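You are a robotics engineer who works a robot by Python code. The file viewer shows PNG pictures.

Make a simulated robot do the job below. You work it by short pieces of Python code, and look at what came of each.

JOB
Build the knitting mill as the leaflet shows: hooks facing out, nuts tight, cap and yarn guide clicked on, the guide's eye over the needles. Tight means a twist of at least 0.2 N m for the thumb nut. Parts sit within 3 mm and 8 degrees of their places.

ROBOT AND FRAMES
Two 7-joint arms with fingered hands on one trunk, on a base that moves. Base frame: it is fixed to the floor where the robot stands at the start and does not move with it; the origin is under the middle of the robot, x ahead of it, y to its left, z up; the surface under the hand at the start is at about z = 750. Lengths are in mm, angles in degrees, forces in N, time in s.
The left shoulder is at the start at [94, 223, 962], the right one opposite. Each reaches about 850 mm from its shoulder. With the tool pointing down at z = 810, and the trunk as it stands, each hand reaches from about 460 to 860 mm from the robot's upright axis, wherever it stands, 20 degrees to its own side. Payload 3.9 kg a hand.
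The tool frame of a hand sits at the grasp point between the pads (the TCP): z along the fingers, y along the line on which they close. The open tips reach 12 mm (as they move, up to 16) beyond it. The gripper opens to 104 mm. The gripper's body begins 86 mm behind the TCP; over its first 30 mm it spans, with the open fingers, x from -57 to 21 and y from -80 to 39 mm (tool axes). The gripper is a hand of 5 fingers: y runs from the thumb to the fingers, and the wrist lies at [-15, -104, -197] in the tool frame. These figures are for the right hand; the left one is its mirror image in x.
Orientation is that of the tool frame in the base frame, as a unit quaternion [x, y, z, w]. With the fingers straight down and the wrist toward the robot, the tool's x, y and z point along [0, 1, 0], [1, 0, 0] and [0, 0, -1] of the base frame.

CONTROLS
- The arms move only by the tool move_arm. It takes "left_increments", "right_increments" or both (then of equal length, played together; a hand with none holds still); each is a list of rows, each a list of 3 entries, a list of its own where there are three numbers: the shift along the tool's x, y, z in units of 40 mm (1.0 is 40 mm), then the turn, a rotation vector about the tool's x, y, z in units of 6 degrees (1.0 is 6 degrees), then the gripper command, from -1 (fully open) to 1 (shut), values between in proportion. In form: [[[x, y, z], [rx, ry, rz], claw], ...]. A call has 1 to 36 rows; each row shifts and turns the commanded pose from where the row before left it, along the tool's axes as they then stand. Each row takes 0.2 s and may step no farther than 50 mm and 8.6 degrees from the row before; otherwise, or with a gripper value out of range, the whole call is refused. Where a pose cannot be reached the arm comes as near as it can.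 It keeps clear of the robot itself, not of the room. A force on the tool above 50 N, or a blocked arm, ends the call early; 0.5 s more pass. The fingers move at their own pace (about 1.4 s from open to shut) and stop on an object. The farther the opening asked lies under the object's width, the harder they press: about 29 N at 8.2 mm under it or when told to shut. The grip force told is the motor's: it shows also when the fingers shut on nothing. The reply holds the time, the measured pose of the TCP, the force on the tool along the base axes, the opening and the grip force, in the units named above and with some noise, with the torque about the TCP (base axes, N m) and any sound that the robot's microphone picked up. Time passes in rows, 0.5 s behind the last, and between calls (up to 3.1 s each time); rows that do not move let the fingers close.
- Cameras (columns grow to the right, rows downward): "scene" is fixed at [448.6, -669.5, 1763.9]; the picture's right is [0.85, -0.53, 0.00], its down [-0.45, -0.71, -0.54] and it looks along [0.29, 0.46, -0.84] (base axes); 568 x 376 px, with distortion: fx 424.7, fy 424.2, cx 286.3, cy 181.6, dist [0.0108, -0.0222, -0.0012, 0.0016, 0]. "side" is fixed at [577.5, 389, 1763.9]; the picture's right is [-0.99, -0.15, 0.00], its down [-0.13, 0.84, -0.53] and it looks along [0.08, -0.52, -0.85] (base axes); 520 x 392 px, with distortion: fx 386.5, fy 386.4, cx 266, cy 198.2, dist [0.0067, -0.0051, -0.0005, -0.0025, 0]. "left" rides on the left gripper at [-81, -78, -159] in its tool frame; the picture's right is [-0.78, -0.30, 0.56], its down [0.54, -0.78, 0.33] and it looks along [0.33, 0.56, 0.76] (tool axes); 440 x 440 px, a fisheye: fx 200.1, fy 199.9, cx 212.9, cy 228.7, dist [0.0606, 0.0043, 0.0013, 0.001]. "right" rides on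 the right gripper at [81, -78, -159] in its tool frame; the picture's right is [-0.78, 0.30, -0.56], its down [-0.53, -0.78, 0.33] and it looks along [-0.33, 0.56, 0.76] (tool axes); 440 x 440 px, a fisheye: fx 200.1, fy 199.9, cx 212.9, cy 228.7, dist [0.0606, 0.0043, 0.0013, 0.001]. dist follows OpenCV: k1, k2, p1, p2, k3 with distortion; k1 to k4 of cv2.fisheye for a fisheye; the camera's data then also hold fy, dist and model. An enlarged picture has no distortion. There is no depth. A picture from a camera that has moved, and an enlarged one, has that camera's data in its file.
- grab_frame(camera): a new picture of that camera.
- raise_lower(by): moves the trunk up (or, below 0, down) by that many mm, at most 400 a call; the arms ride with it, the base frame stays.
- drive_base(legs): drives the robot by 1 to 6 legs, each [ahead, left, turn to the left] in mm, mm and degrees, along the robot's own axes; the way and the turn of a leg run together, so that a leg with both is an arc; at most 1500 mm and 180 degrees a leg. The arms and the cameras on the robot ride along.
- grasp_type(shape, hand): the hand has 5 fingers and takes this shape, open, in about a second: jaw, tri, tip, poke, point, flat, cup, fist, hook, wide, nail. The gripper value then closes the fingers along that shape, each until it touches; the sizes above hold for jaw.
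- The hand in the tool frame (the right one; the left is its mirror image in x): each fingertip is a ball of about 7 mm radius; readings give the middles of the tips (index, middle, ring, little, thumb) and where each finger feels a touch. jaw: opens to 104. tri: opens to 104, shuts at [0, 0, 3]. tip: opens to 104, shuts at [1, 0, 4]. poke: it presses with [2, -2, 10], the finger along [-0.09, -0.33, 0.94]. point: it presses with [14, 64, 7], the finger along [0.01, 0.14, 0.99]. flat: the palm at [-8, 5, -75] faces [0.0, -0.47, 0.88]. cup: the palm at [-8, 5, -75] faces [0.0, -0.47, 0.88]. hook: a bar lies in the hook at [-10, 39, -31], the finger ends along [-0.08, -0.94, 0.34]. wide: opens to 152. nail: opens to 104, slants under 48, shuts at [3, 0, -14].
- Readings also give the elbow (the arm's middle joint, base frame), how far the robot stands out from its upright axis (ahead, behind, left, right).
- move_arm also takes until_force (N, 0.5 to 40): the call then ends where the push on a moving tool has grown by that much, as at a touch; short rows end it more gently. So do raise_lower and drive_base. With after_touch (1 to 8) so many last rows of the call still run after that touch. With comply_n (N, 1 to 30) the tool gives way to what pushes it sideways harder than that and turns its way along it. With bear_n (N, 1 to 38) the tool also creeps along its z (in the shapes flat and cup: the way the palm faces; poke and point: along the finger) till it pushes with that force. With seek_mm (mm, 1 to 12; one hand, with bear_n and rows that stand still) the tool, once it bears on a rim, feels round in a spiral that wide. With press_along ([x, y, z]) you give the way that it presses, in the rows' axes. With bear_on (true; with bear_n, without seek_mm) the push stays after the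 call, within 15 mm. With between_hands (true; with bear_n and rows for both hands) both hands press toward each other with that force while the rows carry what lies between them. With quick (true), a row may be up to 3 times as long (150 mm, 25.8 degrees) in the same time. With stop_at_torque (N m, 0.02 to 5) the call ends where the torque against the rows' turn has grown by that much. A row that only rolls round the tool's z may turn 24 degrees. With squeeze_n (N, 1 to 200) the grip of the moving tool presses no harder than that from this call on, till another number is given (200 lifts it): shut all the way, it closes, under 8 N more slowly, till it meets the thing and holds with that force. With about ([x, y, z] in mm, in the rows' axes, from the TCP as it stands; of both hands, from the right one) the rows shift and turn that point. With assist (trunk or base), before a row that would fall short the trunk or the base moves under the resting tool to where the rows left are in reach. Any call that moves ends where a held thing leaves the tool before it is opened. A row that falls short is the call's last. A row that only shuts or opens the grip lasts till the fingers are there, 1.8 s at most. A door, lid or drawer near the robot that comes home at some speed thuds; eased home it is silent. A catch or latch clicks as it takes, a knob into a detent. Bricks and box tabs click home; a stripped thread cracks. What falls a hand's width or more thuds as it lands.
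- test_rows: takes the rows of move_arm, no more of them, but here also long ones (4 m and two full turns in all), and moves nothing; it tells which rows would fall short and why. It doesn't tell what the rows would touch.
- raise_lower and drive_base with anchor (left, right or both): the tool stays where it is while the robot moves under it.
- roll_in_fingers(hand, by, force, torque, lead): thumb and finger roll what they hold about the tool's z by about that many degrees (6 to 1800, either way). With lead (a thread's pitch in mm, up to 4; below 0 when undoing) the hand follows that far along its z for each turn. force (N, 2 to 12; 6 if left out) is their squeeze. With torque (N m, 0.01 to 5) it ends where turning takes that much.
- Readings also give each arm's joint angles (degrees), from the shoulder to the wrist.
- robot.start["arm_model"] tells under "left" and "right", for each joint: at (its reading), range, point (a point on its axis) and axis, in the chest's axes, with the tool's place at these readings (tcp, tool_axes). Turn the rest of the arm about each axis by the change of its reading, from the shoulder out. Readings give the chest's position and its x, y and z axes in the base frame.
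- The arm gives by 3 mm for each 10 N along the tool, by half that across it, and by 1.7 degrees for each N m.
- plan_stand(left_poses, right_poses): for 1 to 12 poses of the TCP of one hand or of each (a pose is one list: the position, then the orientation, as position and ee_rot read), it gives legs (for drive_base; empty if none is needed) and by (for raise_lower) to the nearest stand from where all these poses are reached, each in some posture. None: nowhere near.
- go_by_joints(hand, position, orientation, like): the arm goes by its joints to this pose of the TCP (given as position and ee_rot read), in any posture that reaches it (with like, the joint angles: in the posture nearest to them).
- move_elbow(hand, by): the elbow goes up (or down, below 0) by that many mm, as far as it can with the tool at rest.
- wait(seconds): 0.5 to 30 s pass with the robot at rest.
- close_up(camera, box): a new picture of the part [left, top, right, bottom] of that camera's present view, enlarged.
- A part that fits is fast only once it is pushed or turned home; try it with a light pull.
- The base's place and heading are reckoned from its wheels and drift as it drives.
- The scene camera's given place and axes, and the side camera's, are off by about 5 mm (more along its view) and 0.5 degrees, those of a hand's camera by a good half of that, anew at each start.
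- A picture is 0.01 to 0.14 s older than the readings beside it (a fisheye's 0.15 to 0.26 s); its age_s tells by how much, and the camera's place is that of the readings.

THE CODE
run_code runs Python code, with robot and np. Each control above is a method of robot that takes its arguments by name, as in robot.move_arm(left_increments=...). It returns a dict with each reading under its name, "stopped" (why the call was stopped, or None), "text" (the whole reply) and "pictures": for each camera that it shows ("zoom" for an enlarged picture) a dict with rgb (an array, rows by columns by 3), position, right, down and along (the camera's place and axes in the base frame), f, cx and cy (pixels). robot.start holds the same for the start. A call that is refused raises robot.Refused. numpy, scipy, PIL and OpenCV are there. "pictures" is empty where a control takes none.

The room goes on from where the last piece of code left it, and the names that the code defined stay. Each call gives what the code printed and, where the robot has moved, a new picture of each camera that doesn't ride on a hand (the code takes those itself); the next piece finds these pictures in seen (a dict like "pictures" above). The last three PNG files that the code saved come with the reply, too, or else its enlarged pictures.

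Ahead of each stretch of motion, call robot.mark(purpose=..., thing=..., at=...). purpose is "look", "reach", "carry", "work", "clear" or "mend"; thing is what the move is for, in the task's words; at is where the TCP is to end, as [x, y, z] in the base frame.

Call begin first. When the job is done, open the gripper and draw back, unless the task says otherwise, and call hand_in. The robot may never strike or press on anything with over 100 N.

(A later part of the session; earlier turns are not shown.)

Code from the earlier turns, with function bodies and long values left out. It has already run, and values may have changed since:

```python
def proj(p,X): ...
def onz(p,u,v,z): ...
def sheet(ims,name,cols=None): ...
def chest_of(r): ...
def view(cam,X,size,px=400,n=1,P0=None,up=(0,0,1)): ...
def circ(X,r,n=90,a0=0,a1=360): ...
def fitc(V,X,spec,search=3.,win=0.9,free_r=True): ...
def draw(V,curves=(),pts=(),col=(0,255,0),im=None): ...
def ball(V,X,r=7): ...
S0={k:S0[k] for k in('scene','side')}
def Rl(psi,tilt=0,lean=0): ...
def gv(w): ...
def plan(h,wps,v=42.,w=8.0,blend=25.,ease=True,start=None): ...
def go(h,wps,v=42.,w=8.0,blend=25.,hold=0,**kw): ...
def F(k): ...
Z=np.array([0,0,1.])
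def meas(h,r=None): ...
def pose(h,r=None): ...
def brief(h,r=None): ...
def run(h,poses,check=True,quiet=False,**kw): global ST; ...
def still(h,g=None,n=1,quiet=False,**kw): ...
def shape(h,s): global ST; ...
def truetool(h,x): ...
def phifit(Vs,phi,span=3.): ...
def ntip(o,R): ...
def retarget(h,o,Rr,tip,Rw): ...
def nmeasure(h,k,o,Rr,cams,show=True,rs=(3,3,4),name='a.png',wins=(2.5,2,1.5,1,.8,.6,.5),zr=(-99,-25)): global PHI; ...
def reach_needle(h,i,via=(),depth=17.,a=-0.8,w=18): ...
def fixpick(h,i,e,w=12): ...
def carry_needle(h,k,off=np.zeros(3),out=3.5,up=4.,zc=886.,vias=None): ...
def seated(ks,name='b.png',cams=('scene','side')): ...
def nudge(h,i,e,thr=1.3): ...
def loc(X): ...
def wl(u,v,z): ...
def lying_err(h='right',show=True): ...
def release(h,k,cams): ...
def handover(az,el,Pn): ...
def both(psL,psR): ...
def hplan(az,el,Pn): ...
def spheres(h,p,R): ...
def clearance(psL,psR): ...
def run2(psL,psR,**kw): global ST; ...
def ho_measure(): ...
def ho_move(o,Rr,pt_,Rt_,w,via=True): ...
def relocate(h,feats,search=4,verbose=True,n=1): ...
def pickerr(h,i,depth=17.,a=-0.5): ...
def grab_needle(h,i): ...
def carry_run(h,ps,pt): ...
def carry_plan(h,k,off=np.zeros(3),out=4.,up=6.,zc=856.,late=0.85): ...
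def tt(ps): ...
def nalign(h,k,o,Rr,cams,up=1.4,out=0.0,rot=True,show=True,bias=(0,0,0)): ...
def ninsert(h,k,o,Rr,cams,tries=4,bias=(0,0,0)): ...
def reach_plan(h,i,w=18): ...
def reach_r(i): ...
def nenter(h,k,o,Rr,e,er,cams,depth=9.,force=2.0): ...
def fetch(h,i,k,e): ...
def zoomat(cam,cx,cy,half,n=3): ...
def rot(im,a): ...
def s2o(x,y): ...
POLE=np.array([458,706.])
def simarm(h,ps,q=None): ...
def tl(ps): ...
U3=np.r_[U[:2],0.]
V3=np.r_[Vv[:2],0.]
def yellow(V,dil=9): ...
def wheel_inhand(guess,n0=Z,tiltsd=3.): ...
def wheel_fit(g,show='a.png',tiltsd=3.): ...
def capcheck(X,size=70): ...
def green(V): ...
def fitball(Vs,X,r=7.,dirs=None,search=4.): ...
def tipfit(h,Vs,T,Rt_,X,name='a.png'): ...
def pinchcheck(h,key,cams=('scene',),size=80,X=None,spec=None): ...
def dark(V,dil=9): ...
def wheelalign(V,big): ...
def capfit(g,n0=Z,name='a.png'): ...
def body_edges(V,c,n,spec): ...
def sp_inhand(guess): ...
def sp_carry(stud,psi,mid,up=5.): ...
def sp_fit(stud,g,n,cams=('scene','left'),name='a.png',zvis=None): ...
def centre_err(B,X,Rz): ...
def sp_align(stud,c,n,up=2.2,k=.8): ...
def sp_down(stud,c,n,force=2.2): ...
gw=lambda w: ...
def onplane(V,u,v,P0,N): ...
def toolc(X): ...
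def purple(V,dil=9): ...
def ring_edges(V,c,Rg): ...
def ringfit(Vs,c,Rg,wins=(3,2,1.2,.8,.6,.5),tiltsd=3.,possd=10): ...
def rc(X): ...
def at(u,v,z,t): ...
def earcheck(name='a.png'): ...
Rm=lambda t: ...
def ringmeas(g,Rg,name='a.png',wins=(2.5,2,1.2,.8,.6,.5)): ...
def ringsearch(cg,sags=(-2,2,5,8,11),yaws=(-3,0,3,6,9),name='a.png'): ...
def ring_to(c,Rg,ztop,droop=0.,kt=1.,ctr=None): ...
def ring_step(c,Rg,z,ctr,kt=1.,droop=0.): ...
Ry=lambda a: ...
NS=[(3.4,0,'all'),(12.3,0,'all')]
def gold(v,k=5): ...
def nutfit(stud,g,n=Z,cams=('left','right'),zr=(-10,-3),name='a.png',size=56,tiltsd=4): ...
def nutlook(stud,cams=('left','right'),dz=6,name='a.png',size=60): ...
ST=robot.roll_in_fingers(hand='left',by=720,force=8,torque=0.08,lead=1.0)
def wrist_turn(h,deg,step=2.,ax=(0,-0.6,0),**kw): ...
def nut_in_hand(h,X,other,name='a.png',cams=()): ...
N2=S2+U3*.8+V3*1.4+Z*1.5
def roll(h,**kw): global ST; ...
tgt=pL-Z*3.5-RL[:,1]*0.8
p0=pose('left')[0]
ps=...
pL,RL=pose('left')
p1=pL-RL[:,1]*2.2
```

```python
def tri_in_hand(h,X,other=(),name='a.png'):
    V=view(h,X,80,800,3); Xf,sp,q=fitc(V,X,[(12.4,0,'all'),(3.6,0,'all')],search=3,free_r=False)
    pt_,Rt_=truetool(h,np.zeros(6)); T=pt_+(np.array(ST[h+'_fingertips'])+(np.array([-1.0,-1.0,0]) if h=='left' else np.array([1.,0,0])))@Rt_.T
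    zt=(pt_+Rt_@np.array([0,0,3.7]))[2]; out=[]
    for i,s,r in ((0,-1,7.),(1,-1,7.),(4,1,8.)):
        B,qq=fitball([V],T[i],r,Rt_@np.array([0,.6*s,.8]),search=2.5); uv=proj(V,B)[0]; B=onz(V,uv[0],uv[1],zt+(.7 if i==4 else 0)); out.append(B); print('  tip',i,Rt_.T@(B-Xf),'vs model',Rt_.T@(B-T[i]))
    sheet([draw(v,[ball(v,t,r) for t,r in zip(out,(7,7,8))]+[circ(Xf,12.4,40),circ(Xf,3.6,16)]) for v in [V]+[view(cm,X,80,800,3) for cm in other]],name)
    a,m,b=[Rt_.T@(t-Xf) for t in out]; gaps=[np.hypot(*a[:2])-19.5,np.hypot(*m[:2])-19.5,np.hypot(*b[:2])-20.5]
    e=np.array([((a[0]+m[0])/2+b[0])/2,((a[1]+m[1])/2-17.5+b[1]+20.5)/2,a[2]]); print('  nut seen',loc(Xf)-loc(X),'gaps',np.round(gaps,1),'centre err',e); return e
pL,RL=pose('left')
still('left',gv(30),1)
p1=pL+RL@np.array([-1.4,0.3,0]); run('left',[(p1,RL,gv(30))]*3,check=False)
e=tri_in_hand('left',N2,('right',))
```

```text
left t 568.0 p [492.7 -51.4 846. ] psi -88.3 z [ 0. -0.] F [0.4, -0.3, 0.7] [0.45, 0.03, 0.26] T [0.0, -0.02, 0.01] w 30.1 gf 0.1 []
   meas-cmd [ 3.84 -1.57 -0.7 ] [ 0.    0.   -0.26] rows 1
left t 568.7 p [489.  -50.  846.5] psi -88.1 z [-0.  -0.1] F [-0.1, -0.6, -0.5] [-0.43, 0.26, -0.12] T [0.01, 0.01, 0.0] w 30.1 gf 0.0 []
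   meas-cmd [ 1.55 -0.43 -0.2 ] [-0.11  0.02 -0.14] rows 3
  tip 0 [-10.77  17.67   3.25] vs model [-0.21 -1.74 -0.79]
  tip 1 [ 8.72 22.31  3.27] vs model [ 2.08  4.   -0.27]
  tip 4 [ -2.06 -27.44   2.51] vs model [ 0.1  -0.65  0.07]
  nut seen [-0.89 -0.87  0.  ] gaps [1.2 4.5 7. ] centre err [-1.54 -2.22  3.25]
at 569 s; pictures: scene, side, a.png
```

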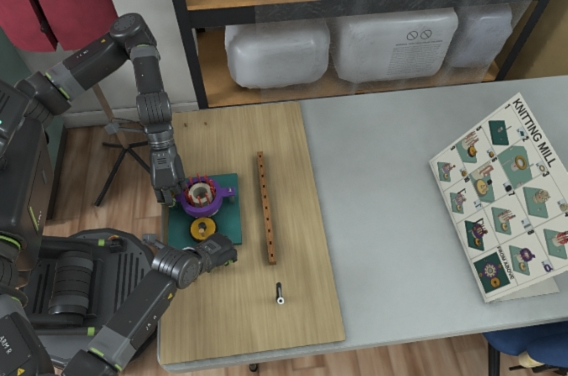

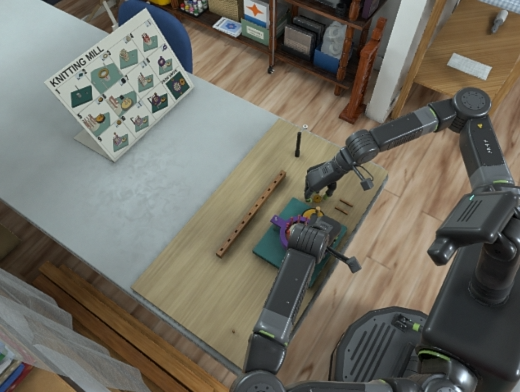

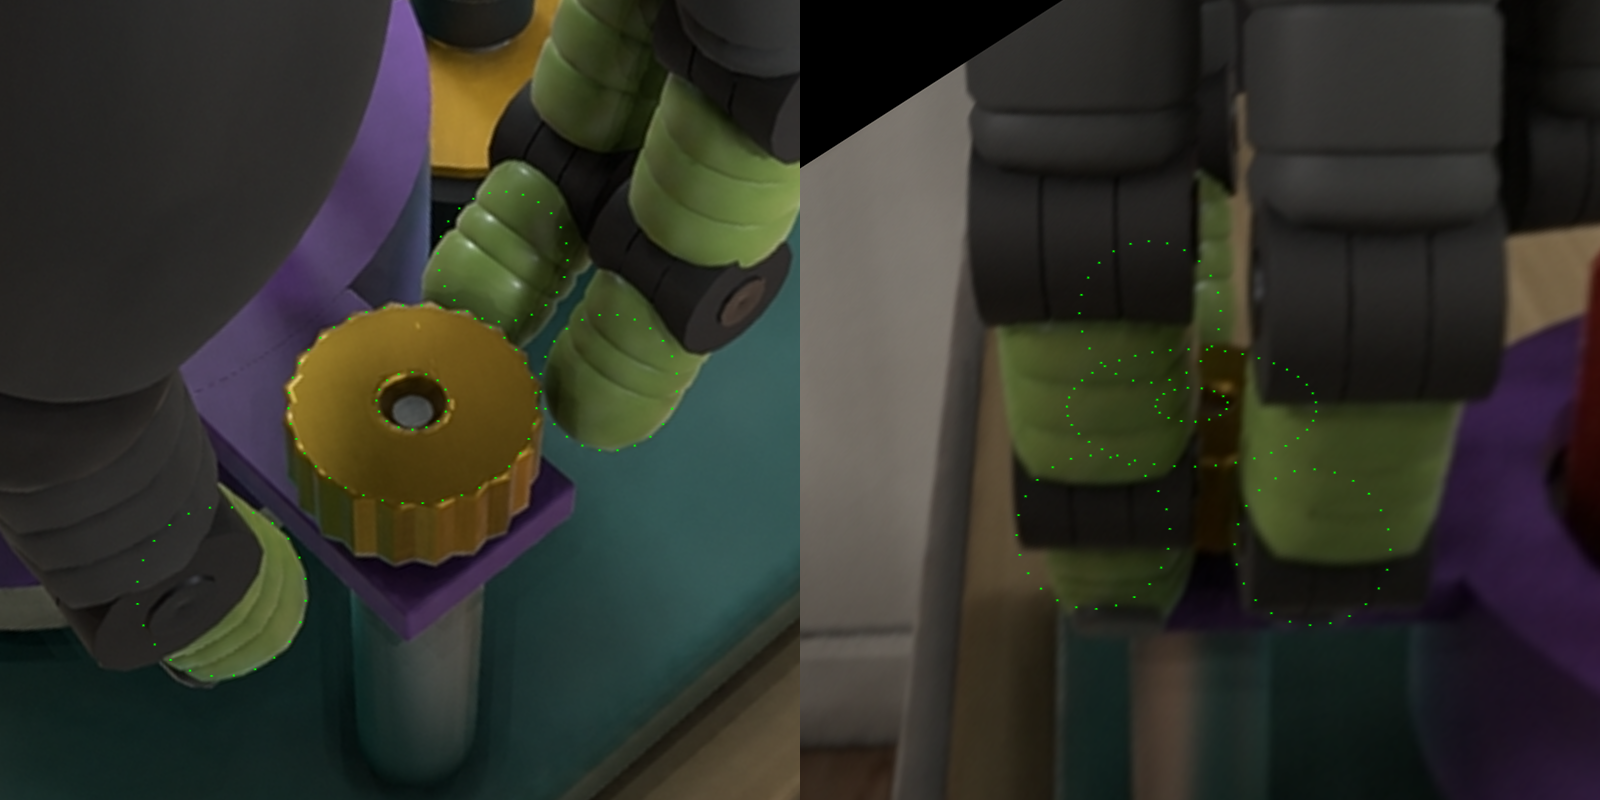

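```python
still('left',1.0,1,squeeze_n=29); still('left',1.0,2); print(ST['left_fingertips'])
Vs=nutlook('stud2',dz=2,size=80)
```

```text
left t 570.1 p [487.7 -49.7 845.4] psi -88.1 z [-0.  -0.1] F [-2.0, -0.3, -0.3] [-1.09, -0.55, 0.15] T [-0.03, -0.01, 0.02] w 17.3 gf 29.1 ['left_touch: [[-6.2, 11.0, 3.2], [7.7, 13.8, 4.1], -, -, [-0.1, -9.0, 2.6]]']
   meas-cmd [ 0.25 -0.13 -1.3 ] [-0.11  0.02 -0.14] rows 1
left t 570.8 p [487.4 -49.6 845.4] psi -88.1 z [-0.  -0.1] F [-3.8, -0.4, 0.1] [-3.21, -0.42, 0.17] T [-0.04, 0.05, -0.04] w 16.1 gf 29.2 ['left_touch: [[-5.4, 10.8, 3.2], [6.8, 13.3, 3.7], -, -, [-1.6, -8.9, 2.1]]']
   meas-cmd [-0.05 -0.03 -1.3 ] [-0.11  0.02 -0.14] rows 2
[[-9.3, 14.7, 3.2], [7.9, 15.7, 3.9], [25.0, -5.7, -65.1], [37.5, -6.7, -69.6], [-2.3, -14.0, 1.9]]
at 571 s; pictures: scene, side, a.png
```

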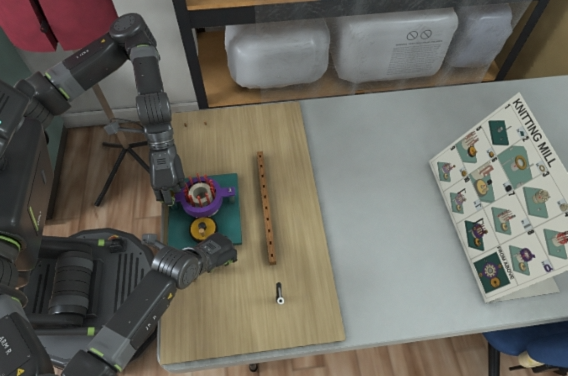

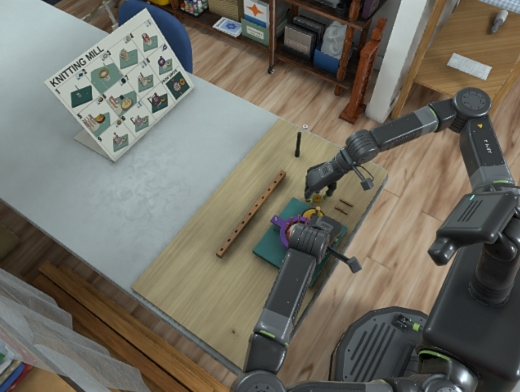

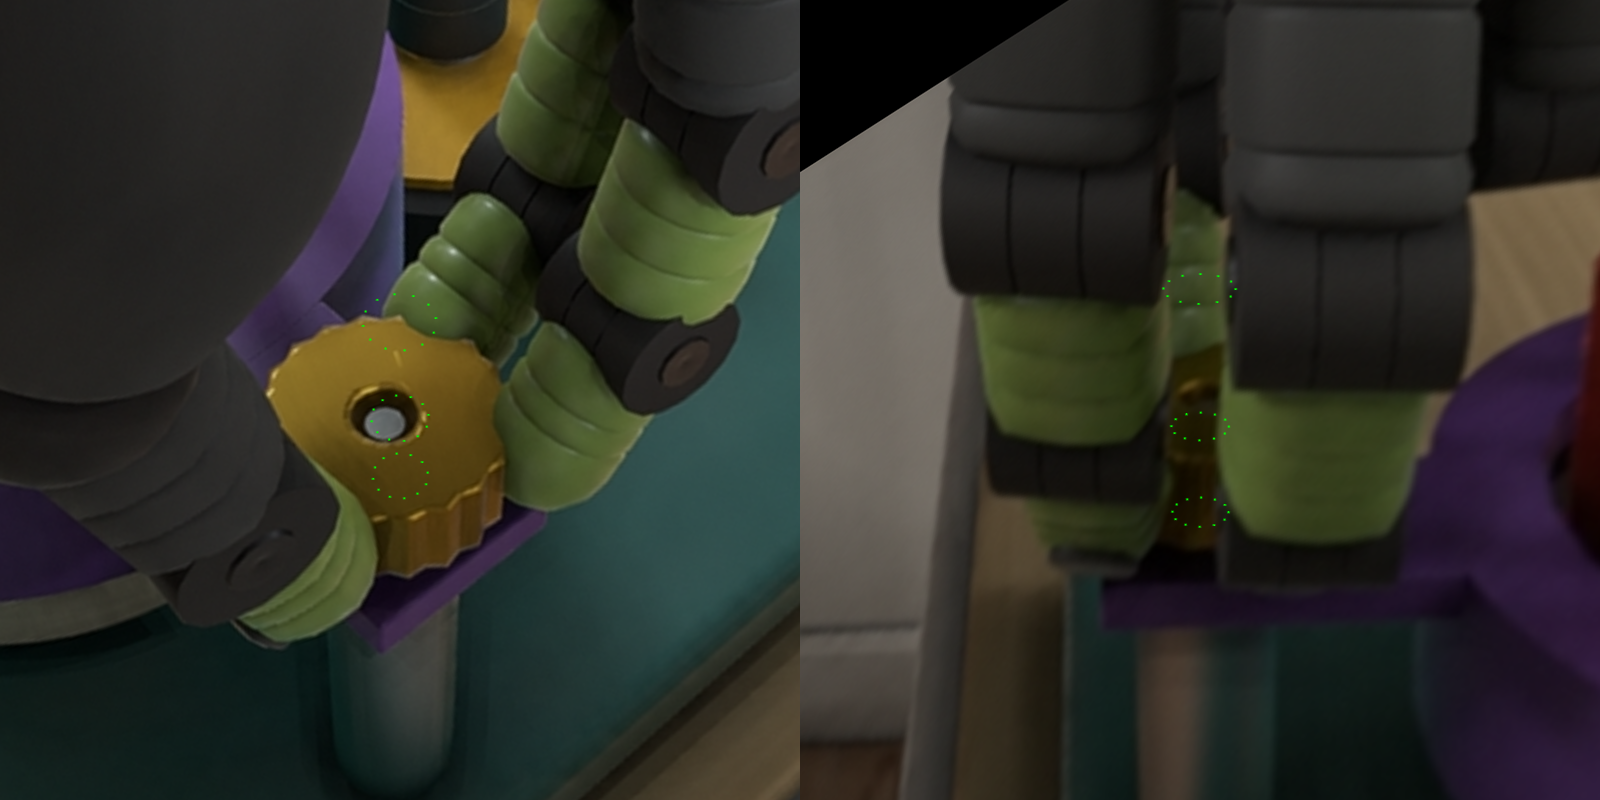

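```python
wrist_turn('left',7.5,1.5,ax=(0.3,1.5,0),stop_at_torque=0.3); print(ST['left_fingertips'])
Vs=nutlook('stud2',dz=2,size=80)
```

```text
left t 572.2 p [487.9 -50.6 845.7] psi -95.6 z [-0.3 -0.2] F [-2.9, -0.8, -0.5]  T [-0.06, -0.02, 0.13] w 16.1 gf 28.3 ['left_touch: [[-6.3, 10.8, 3.6], [6.5, 14.0, 4.8], -, -, [-2.0, -10.6, 1.9]]']
   meas-cmd [ 0.26 -0.98 -1.  ] [-0.16  0.28 -0.07] rows 5
[[-8.8, 14.4, 3.9], [7.9, 16.4, 3.8], [25.1, -5.0, -65.8], [37.0, -5.3, -70.7], [-4.1, -14.1, 2.4]]
at 572 s; pictures: scene, side, a.png
```

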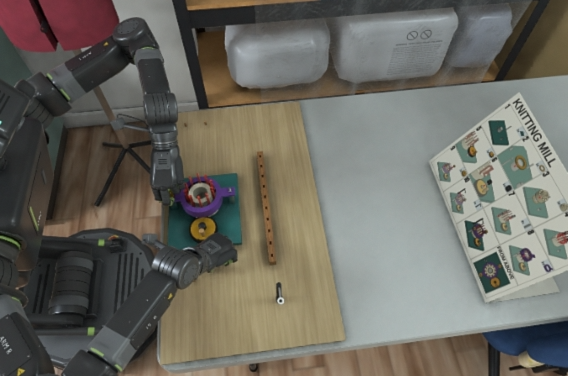

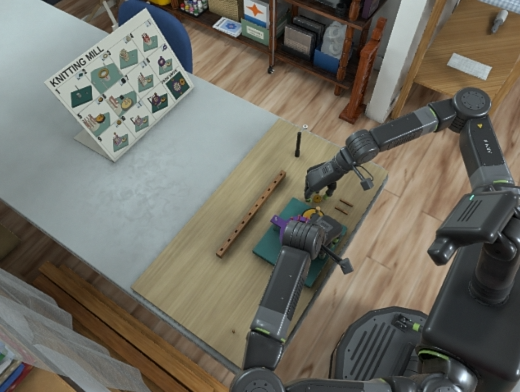

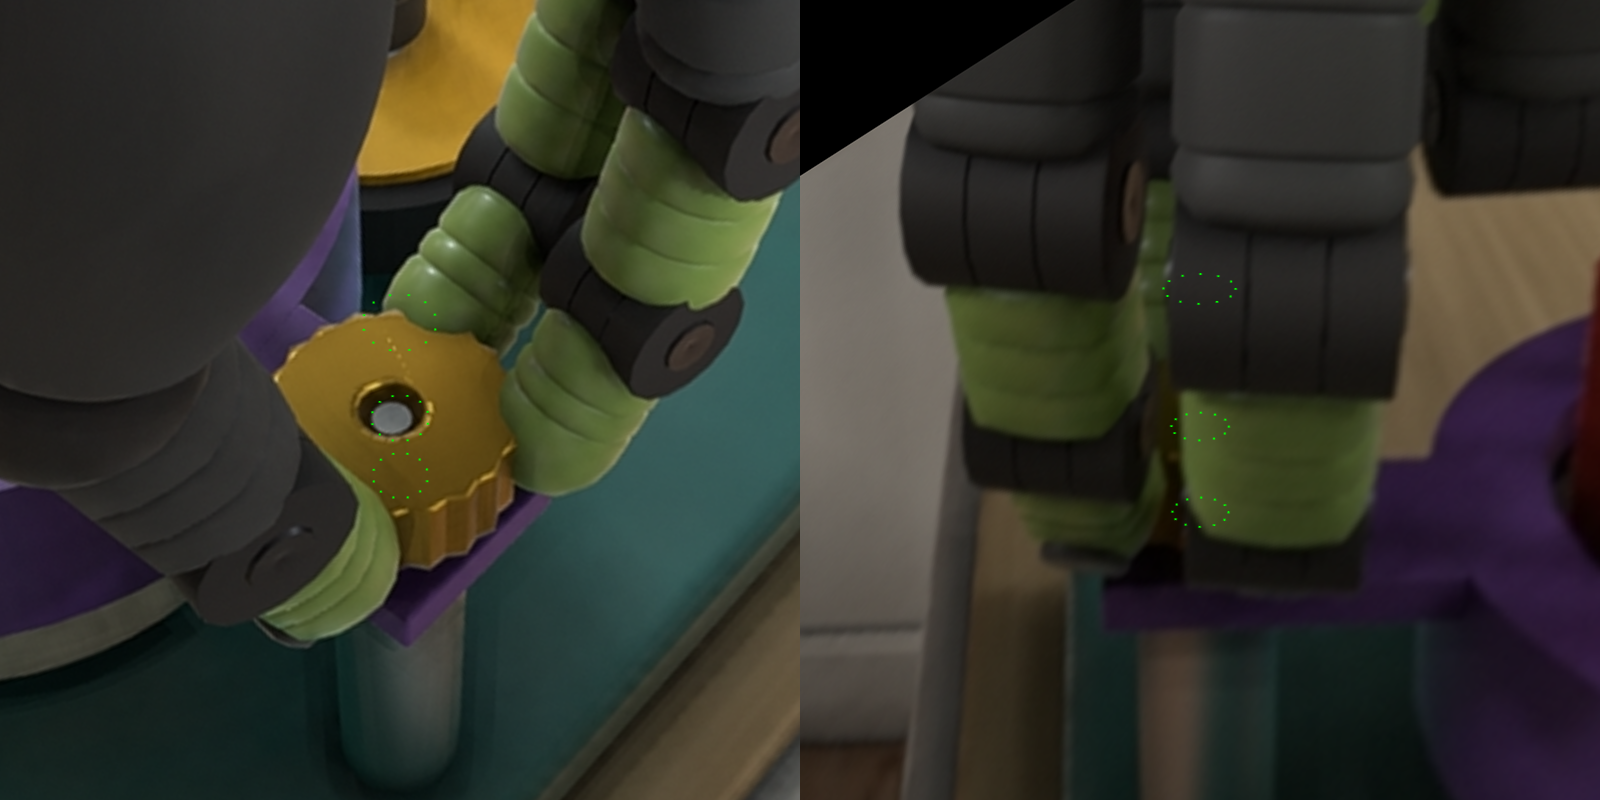

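```python
wrist_turn('left',7.5,1.5,ax=(0.3,1.5,0),stop_at_torque=0.17); print(ST['left_fingertips'])
Vs=nutlook('stud2',dz=2,size=80)
```

```text
left t 573.9 p [487.9 -50.4 845.6] psi -102.7 z [-0.1 -0.2] F [-3.2, -0.3, -0.4]  T [-0.04, -0.02, 0.24] w 16.1 gf 28.9 ['left_touch: [[-6.8, 9.3, 2.6], [7.3, 13.5, 3.9], -, -, [-1.0, -9.6, 1.8]]']
   meas-cmd [ 0.07 -0.7  -1.1 ] [-0.22  0.07  0.25] rows 5
[[-9.9, 13.5, 2.8], [7.9, 16.4, 3.8], [25.1, -5.0, -65.8], [37.0, -5.3, -70.7], [-4.1, -14.1, 2.4]]
at 574 s; pictures: scene, side, a.png
```

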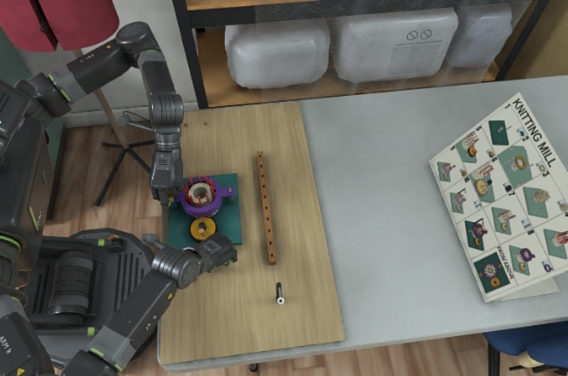

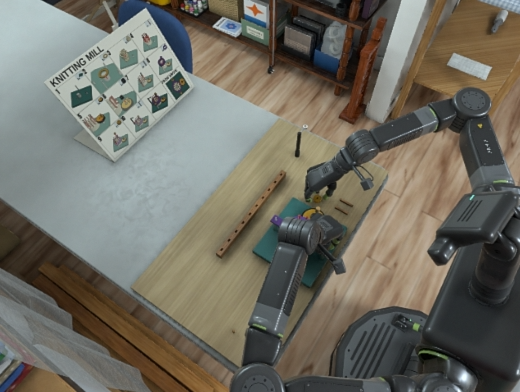

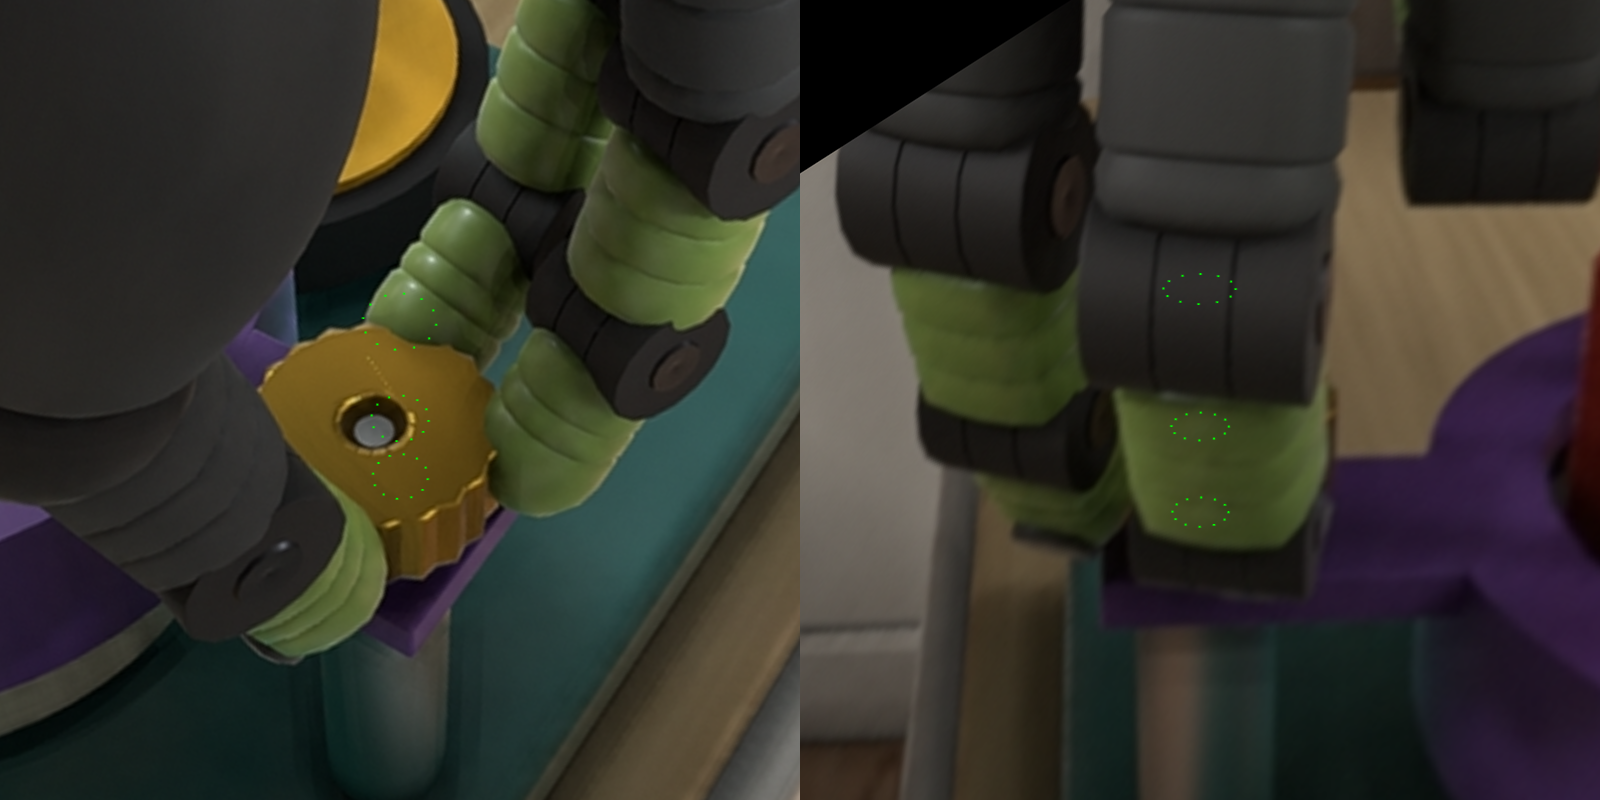

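```python
wrist_turn('left',6,1.2,ax=(0.3,1.5,0),stop_at_torque=0.13); print(ST['left_fingertips'])
Vs=nutlook('stud2',dz=2,size=80)
r_=robot.wait(seconds=0.5); print(r_['left_wrist_torque'],r_['left_wrist_force'], [l for l in r_['text'].split('\n') if 'mean' in l or 'sound' in l or 'heard' in l])
```

```text
left t 575.4 p [486.2 -50.5 846.6] psi -108.5 z [-0.1  0. ] F [-6.0, 1.5, -0.1]  T [-0.06, 0.05, 0.26] w 16.0 gf 28.8 ['left_touch: [[-5.2, 10.3, 3.8], [7.1, 13.5, 4.3], -, -, [-0.4, -10.0, 2.1]]']
   meas-cmd [-1.77 -0.72 -0.1 ] [0.04 0.11 0.52] rows 5
[[-7.6, 14.8, 3.8], [7.9, 16.4, 3.8], [25.1, -5.0, -65.8], [37.0, -5.3, -70.7], [-2.0, -13.9, 1.8]]
[-0.08, 0.03, 0.29] [-5.3, 0.2, -0.6] ['left_mean force: [-4.8, 1.15, -0.03]', 'right_mean force: [0.03, 0.19, 0.12]']
at 576 s; pictures: scene, side, a.png
```

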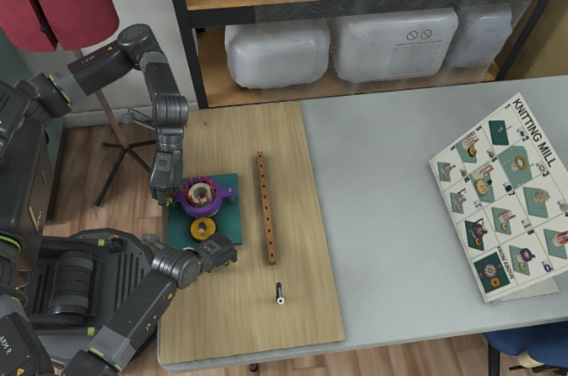

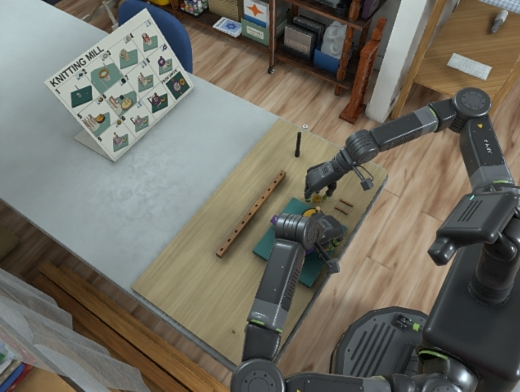

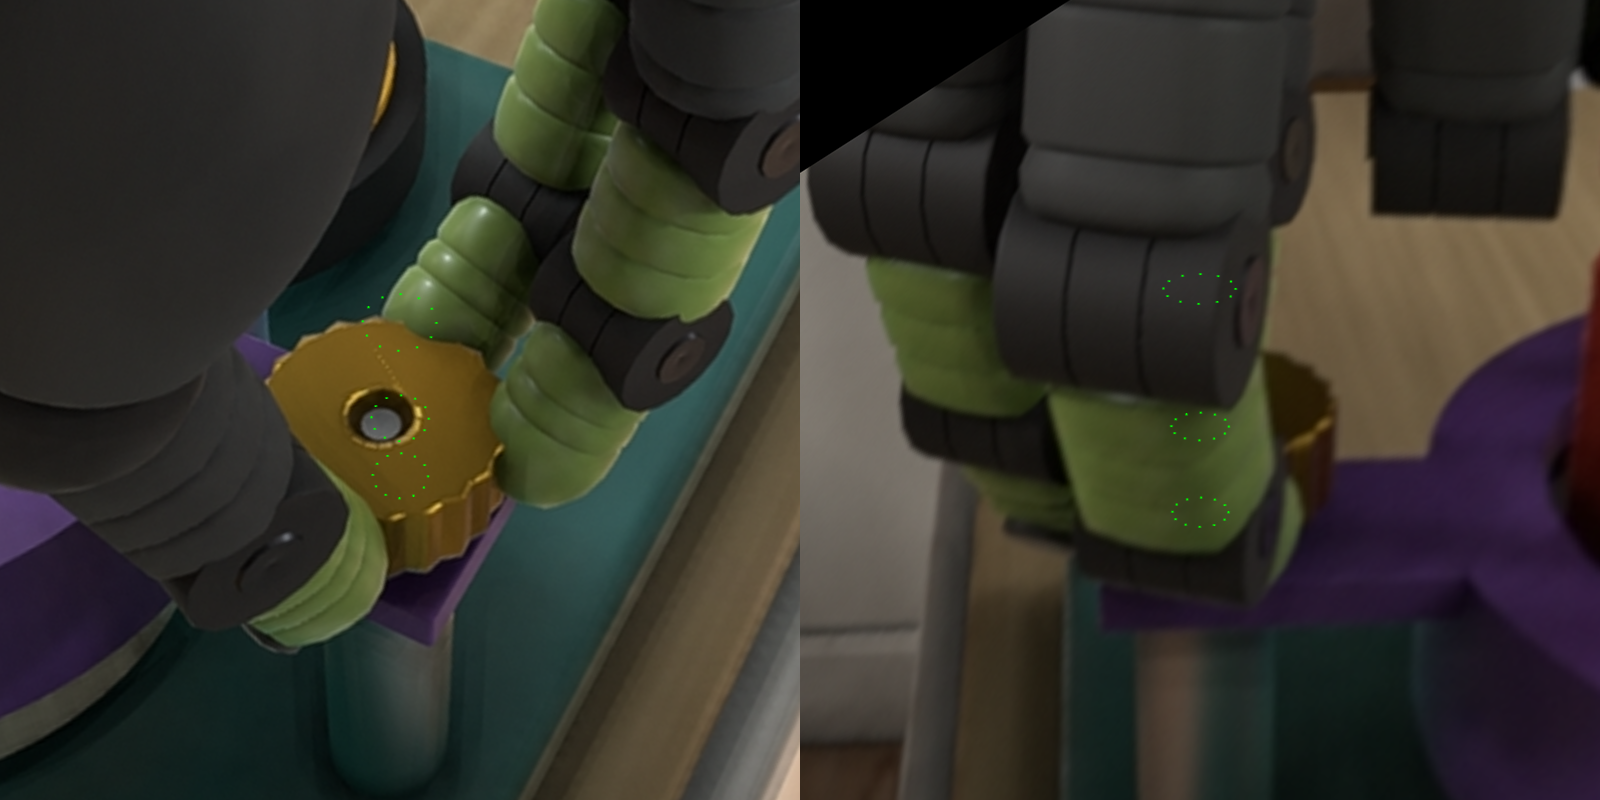

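```python
wrist_turn('left',6,1.2,ax=(0.3,1.5,0),stop_at_torque=0.1); print(ST['left_fingertips'])
Vs=nutlook('stud2',dz=2,size=80)
pL,RL=pose('left')
robot.mark(purpose='clear',thing='left thumb nut',at=[float(x) for x in pL+Z*60])
still('left',gv(34),1)
```

```text
left t 577.4 p [486.3 -50.3 846.6] psi -114.6 z [-0.1 -0.3] F [-4.0, 0.7, -0.2]  T [-0.03, 0.02, 0.28] w 15.8 gf 28.8 ['left_touch: [[-4.6, 10.1, 3.0], [7.0, 13.0, 3.1], -, -, [0.4, -10.1, 2.2]]']
   meas-cmd [-1.8  -0.43 -0.1 ] [-0.31  0.14  0.41] rows 5
[[-8.6, 12.7, 3.6], [7.9, 16.4, 3.8], [25.1, -5.0, -65.8], [37.0, -5.3, -70.7], [-2.0, -13.9, 1.8]]
left t 579.8 p [486.1 -50.2 846.7] psi -114.2 z [-0.2 -0.2] F [0.2, -0.1, -0.5] [-0.94, 0.64, -0.01] T [0.01, -0.02, -0.01] w 34.6 gf 0.0 []
   meas-cmd [-2.   -0.33  0.  ] [-0.16  0.2   0.77] rows 1
at 580 s; pictures: scene, side, a.png
```

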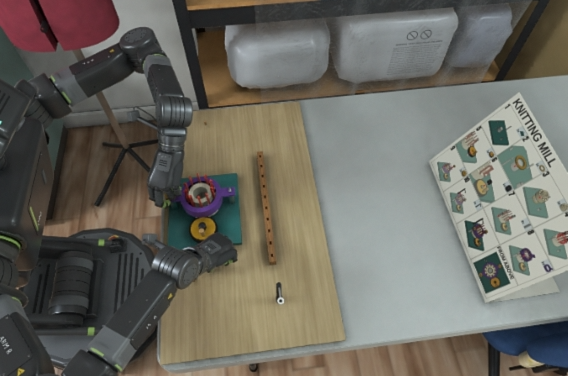

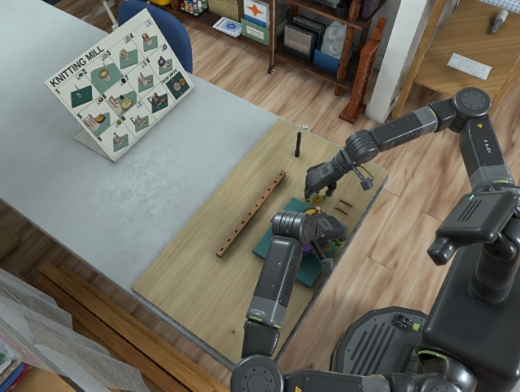

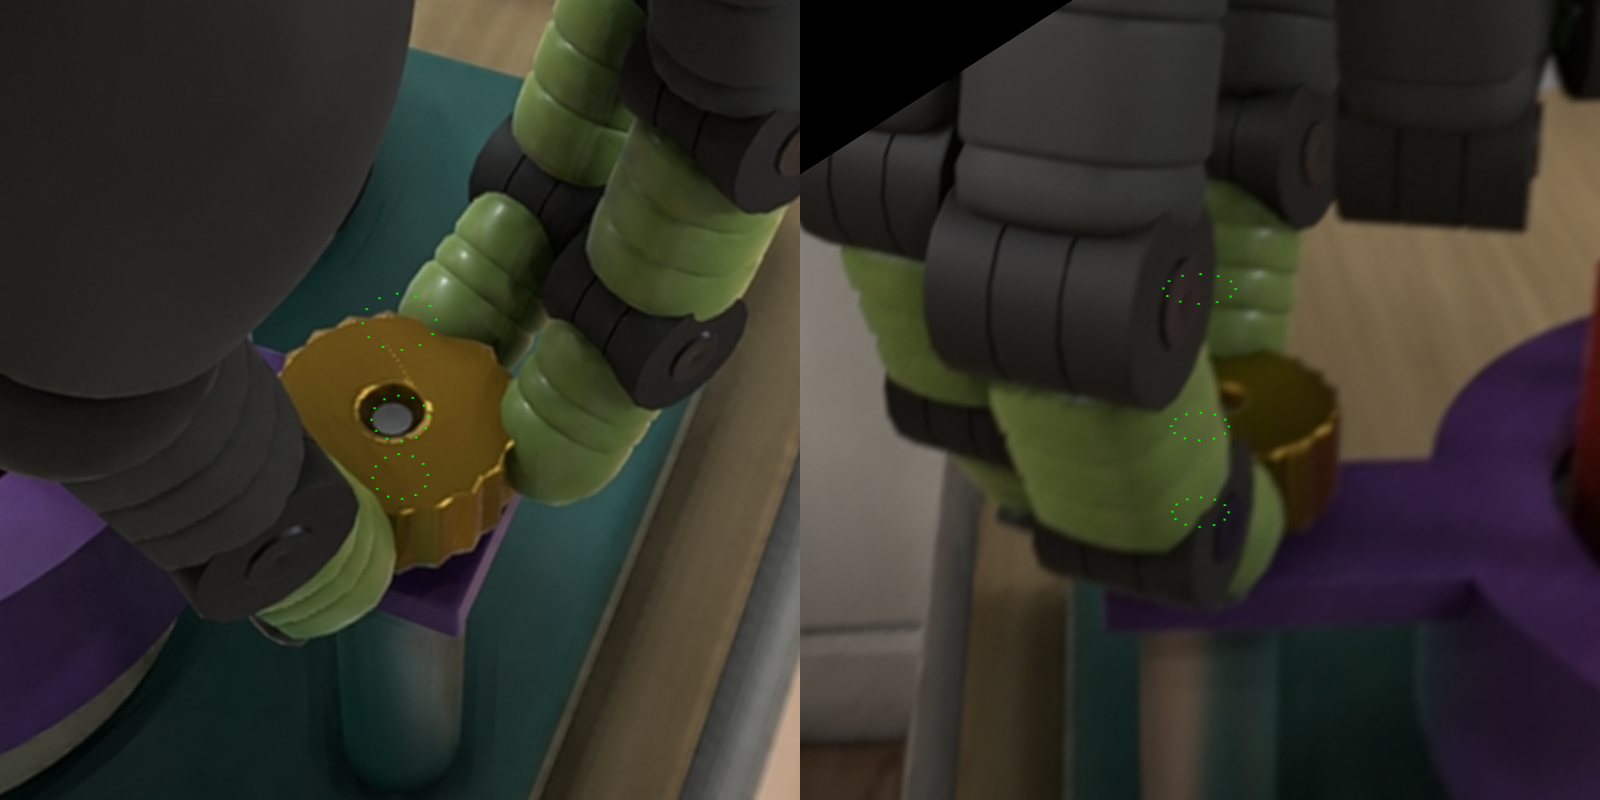

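```python
B2=pinchcheck('right','nutR',cams=('side',),size=80)
ch=chest_of(ST); pL,RL=pose('left')
for (u,v,z,psi) in ((400,130,900,-40),(400,150,900,-20),(420,170,890,-10),(380,130,900,-25)):
    ps=plan('left',[(pL+Z*30,RL,None),(pL+Z*62-U3*8,RL,None),(wl(u,v,z),Rl(psi),None)])
    o=simarm('left',ps); print((u,v,z,psi),len(ps),tl(ps)[:100],np.round([np.linalg.norm(e[2][:2]-POLE[:2]) for e in o]),np.round(loc(o[-1][2])))
```

```text
cam shift [0.23 0.98 0.  ] 0.61
  tip 0 [-0.02 24.05  4.94] vs model [ 1.15 -0.42 -1.7 ] 0.05
  tip 4 [  0.55 -25.93   3.56] vs model [ 1.01  0.1  -2.48] 0.049
(400, 130, 900, -40) 12 every row is in reach [430. 427. 403. 380. 357. 335. 315. 297. 280. 265. 252. 245.] [ 256.  499. 1050.]
(400, 150, 900, -20) 14 every row is in reach [430. 426. 402. 379. 356. 335. 316. 298. 283. 270. 260. 252. 247. 244.] [ 252.  496. 1065.]
(420, 170, 890, -10) 16 every row is in reach [430. 428. 406. 384. 363. 342. 324. 307. 291. 278. 267. 259. 252. 248. 245. 244.] [ 253.  497. 1059.]
(380, 130, 900, -25) 14 every row is in reach [430. 428. 406. 384. 363. 343. 323. 306. 292. 280. 270. 262. 260. 267.] [ 273.  485. 1059.]
at 580 s; pictures: scene, side, a.png
```

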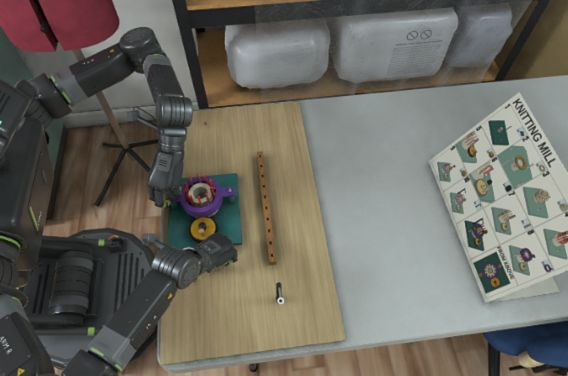

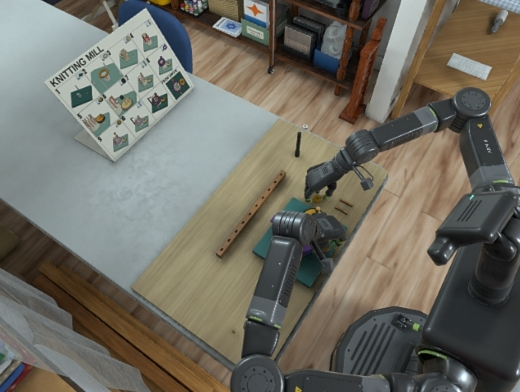

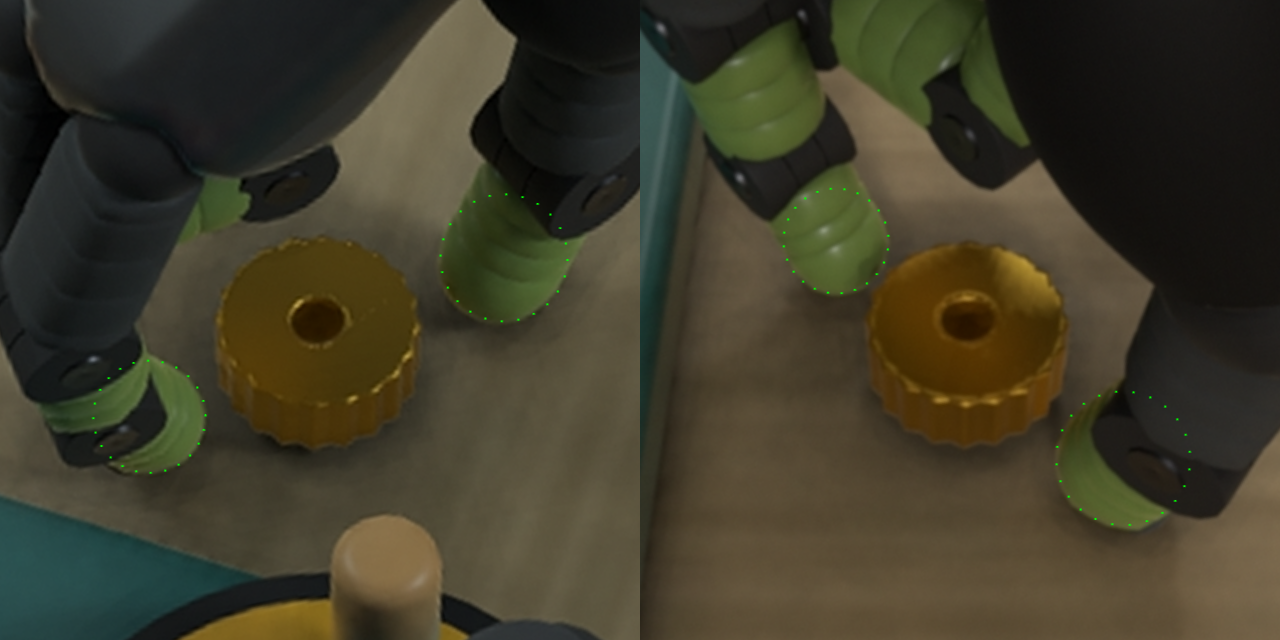

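```python
SC=S0['side']['position']
def segdist(a,b,c,d):
    t=np.linspace(0,1,30)[:,None]; return np.linalg.norm((a+(b-a)*t)[:,None]-(c+(d-c)*t)[None],axis=2).min()
RP=[(F('stud1')+Z*5,Rl(90),0),(F('stud1')+Z*5,Rl(60),0),(F('pin')+Z*85,Rl(30),0),(F('pin')+Z*115,Rl(30),0)]
res=[]
for u in (330,380,430,480,530):
  for v in (180,230,280,330):
    for psi in (-50,-25,0,25):
        z=880; P=wl(u,v,z); R=Rl(psi)
        cl=clearance([(P,R,0)]*4,RP).min()
        if cl<55: continue
        ps=plan('left',[(pL+Z*30,RL,None),(pL+Z*62-U3*8,RL,None),(P,R,None)])
        o=simarm('left',ps); dp=min(np.linalg.norm(e[2][:2]-POLE[:2]) for e in o)
        if dp<265 or o[-1][1]>3 if np.isscalar(o[-1][1]) else dp<265: continue
        a,ra=spheres('left',P,R); W=P+R@np.array([15,-104,-197]); vis=1e9
        for X in (F('pin'),F('stud1'),F('pin')+Z*90):
            e_=X+(SC-X)*.5; vis=min(vis,min(segdist(X,e_,s,s)-r for s,r in zip(a,ra)),segdist(X,e_,W,o[-1][2])-50)
        res.append((u,v,psi,cl,round(dp),round(vis),len(ps)))
for r in sorted(res,key=lambda r:-r[5])[:20]: print(r)
```

```text
at 580 s; pictures: none, as the robot has not moved
```

```python
res=[]
for u,v in ((330,120),(330,200),(380,200),(430,230),(480,260),(430,300),(520,300),(560,280),(600,300),(520,360)):
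    for psi in (-60,-25,10,45):
        z=880; P=wl(u,v,z); R=Rl(psi)
        cl=clearance([(P,R,0)]*4,RP)
        ps=plan('left',[(pL+Z*30,RL,None),(pL+Z*62-U3*8,RL,None),(P,R,None)])
        o=simarm('left',ps); dp=min(np.linalg.norm(e[2][:2]-POLE[:2]) for e in o)
        a,ra=spheres('left',P,R); W=P+R@np.array([15,-104,-197]); vis=[]
        for X in (F('pin'),F('stud1')):
            e_=X+(SC-X)*.5; vis.append(round(min(min(segdist(X,e_,s,s)-r for s,r in zip(a,ra)),segdist(X,e_,W,o[-1][2])-50)))
        print(u,v,psi,cl,'pole',round(dp),'vis',vis,len(ps),np.round(o[-1][1],1))
```

```text
330 120 -60 [189. 133.  20.  39.] pole 248 vis [86, 158] 9 16.8
330 120 -25 [193. 137.  30.  48.] pole 278 vis [95, 167] 14 40.0
330 120 10 [201. 147.  36.  52.] pole 303 vis [101, 172] 18 31.8
330 120 45 [135.  91.  17.  31.] pole 321 vis [81, 151] 23 0.0
330 200 -60 [238. 197.  63.  83.] pole 148 vis [99, 186] 9 9.2
330 200 -25 [242. 201.  69.  89.] pole 217 vis [106, 194] 14 42.6
330 200 10 [242. 190.  74.  77.] pole 253 vis [110, 199] 18 51.8
330 200 45 [181. 126.  12.  17.] pole 276 vis [122, 164] 23 29.5
380 200 -60 [200. 174.  51.  71.] pole 166 vis [56, 148] 9 0.0
380 200 -25 [204. 181.  58.  72.] pole 193 vis [63, 155] 14 14.4
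380 200 10 [204. 150.  24.  29.] pole 246 vis [69, 162] 18 24.5
380 200 45 [148.  91. -33. -20.] pole 278 vis [80, 116] 23 2.9
430 230 -60 [190. 190.  80.  99.] pole 174 vis [49, 139] 9 0.0
430 230 -25 [193. 199.  53.  57.] pole 172 vis [55, 144] 14 0.0
430 230 10 [196. 139. -14.  -6.] pole 219 vis [63, 130] 18 0.0
430 230 45 [150.  94. -27. -16.] pole 266 vis [28, 67] 23 0.0
480 260 -60 [190. 199. 112. 114.] pole 189 vis [73, 146] 9 0.0
480 260 -25 [197. 205.  56.  60.] pole 179 vis [68, 150] 14 0.0
480 260 10 [191. 145.   3.   9.] pole 213 vis [16, 93] 18 0.0
480 260 45 [139. 117.  14.   6.] pole 257 vis [-6, 35] 23 0.0
430 300 -60 [248. 257. 139. 153.] pole 143 vis [111, 194] 10 0.0
430 300 -25 [253. 262. 111. 114.] pole 135 vis [119, 199] 14 0.0
430 300 10 [250. 199.  46.  50.] pole 156 vis [70, 150] 18 0.0
430 300 45 [194. 161.  27.  32.] pole 213 vis [6, 92] 23 0.0
520 300 -60 [216. 222. 147. 149.] pole 201 vis [122, 177] 10 0.0
520 300 -25 [225. 231.  94.  97.] pole 182 vis [66, 148] 14 0.0
520 300 10 [193. 176.  55.  59.] pole 205 vis [8, 89] 18 0.0
520 300 45 [151. 158.  56.  51.] pole 243 vis [0, 56] 23 0.0
560 280 -60 [191. 196. 132. 134.] pole 241 vis [101, 164] 10 0.0
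560 280 -25 [202. 206.  84.  87.] pole 219 vis [38, 115] 14 0.0
560 280 10 [159. 157.  65.  62.] pole 240 vis [9, 58] 18 0.0
560 280 45 [126. 130.  54.  45.] pole 268 vis [-15, 46] 23 0.0
600 300 -60 [212. 215. 163. 165.] pole 270 vis [124, 182] 11 0.0
600 300 -25 [220. 226. 120. 122.] pole 240 vis [63, 121] 14 0.0
600 300 10 [163. 168.  89.  75.] pole 250 vis [53, 74] 18 0.0
600 300 45 [139. 144.  92.  79.] pole 271 vis [25, 59] 23 0.0
520 360 -60 [275. 281. 207. 208.] pole 184 vis [175, 231] 11 0.0
520 360 -25 [284. 290. 154. 156.] pole 159 vis [118, 193] 14 0.0
520 360 10 [240. 236. 110. 112.] pole 170 vis [63, 136] 18 0.0
520 360 45 [201. 208. 113. 109.] pole 206 vis [54, 110] 23 0.0
at 580 s; pictures: none, as the robot has not moved
```

```python
still('right',1.0,1,squeeze_n=7); still('right',1.0,1)
pL,RL=pose('left'); pR,RR=pose('right'); ch=chest_of(ST)
v=view('side',F('nutR')-Z*3,70,600,4); Xn,sp,q=fitc(v,F('nutR'),NS,search=2.5,free_r=False); print(Xn-F('nutR'),q)
NUT_R=meas('right')[1].T@(Xn-meas('right')[0]); print('nut top in measured tool',NUT_R, 'cmd',RR.T@(Xn-pR))
psL=plan('left',[(pL+Z*30,RL,None),(pL+Z*68+V3*10,RL,gv(45)),(wl(520,150,925),Rl(-85),gv(60)),(wl(630,260,900),Rl(-60),gv(70))],v=32)
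o=simarm('left',psL); print(len(psL),np.round([np.linalg.norm(e[2][:2]-POLE[:2]) for e in o]))
Rs1=Rl(76); S1=F('stud1')+U3*.25-V3*.7; top1=S1+Z*(14+8); t1=top1-Rs1@NUT_R
ps0=[(pR+Z*d,RR,1.) for d in (4,12)]
psR=ps0+plan('right',[(pR+Z*70+U3*6,RR,None),(wl(585,-75,905),Rl(66),None),(t1+Z*26+U3*2-V3*6,Rl(74),None),(t1,Rs1,None)],v=26,w=7.5,start=(ps0[-1][0],RR))
psR+=[psR[-1]]*2
print(len(psR),clearance(*both(psL,psR)),tt(psR),tl(psL))
```

```text
right t 580.9 p [ 513.7 -245.3  771.9] psi 47.3 z [ 0.1 -0.1] F [-1.0, -0.3, 0.3] [-0.01, 0.04, 0.08] T [-0.02, 0.01, -0.01] w 22.6 gf 7.4 ['right_touch: [[-0.3, 13.8, 4.2], -, -, -, [0.8, -11.4, 2.6]]']
   meas-cmd [-1.69  2.77 -0.07] [-0.06 -0.1  -0.71] rows 1
right t 581.6 p [ 513.7 -245.2  772. ] psi 47.3 z [ 0.1 -0.1] F [0.7, -0.4, -0.2] [-0.31, 0.11, -0.02] T [0.01, 0.02, 0.05] w 22.3 gf 7.2 ['right_touch: [[-0.1, 12.8, 5.0], -, -, -, [0.3, -11.7, 3.2]]']
   meas-cmd [-1.69  2.87  0.03] [-0.06 -0.1  -0.71] rows 1
[ 0.32  0.   -0.  ] 0.44011335150265074
nut top in measured tool [ 1.39  2.4  -2.37] cmd [ 4.67  2.   -2.4 ]
13 [429. 427. 415. 391. 369. 350. 333. 321. 316. 313. 312. 314. 317.]
16 [ 93. 103. 121. 147. 172. 181. 180. 181. 179. 177. 175. 177. 183. 182. 182. 182.] every row is in reach every row is in reach
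at 582 s; pictures: scene, side, 5166_zoom.png, 5167_zoom.png, 5168_zoom.png
```

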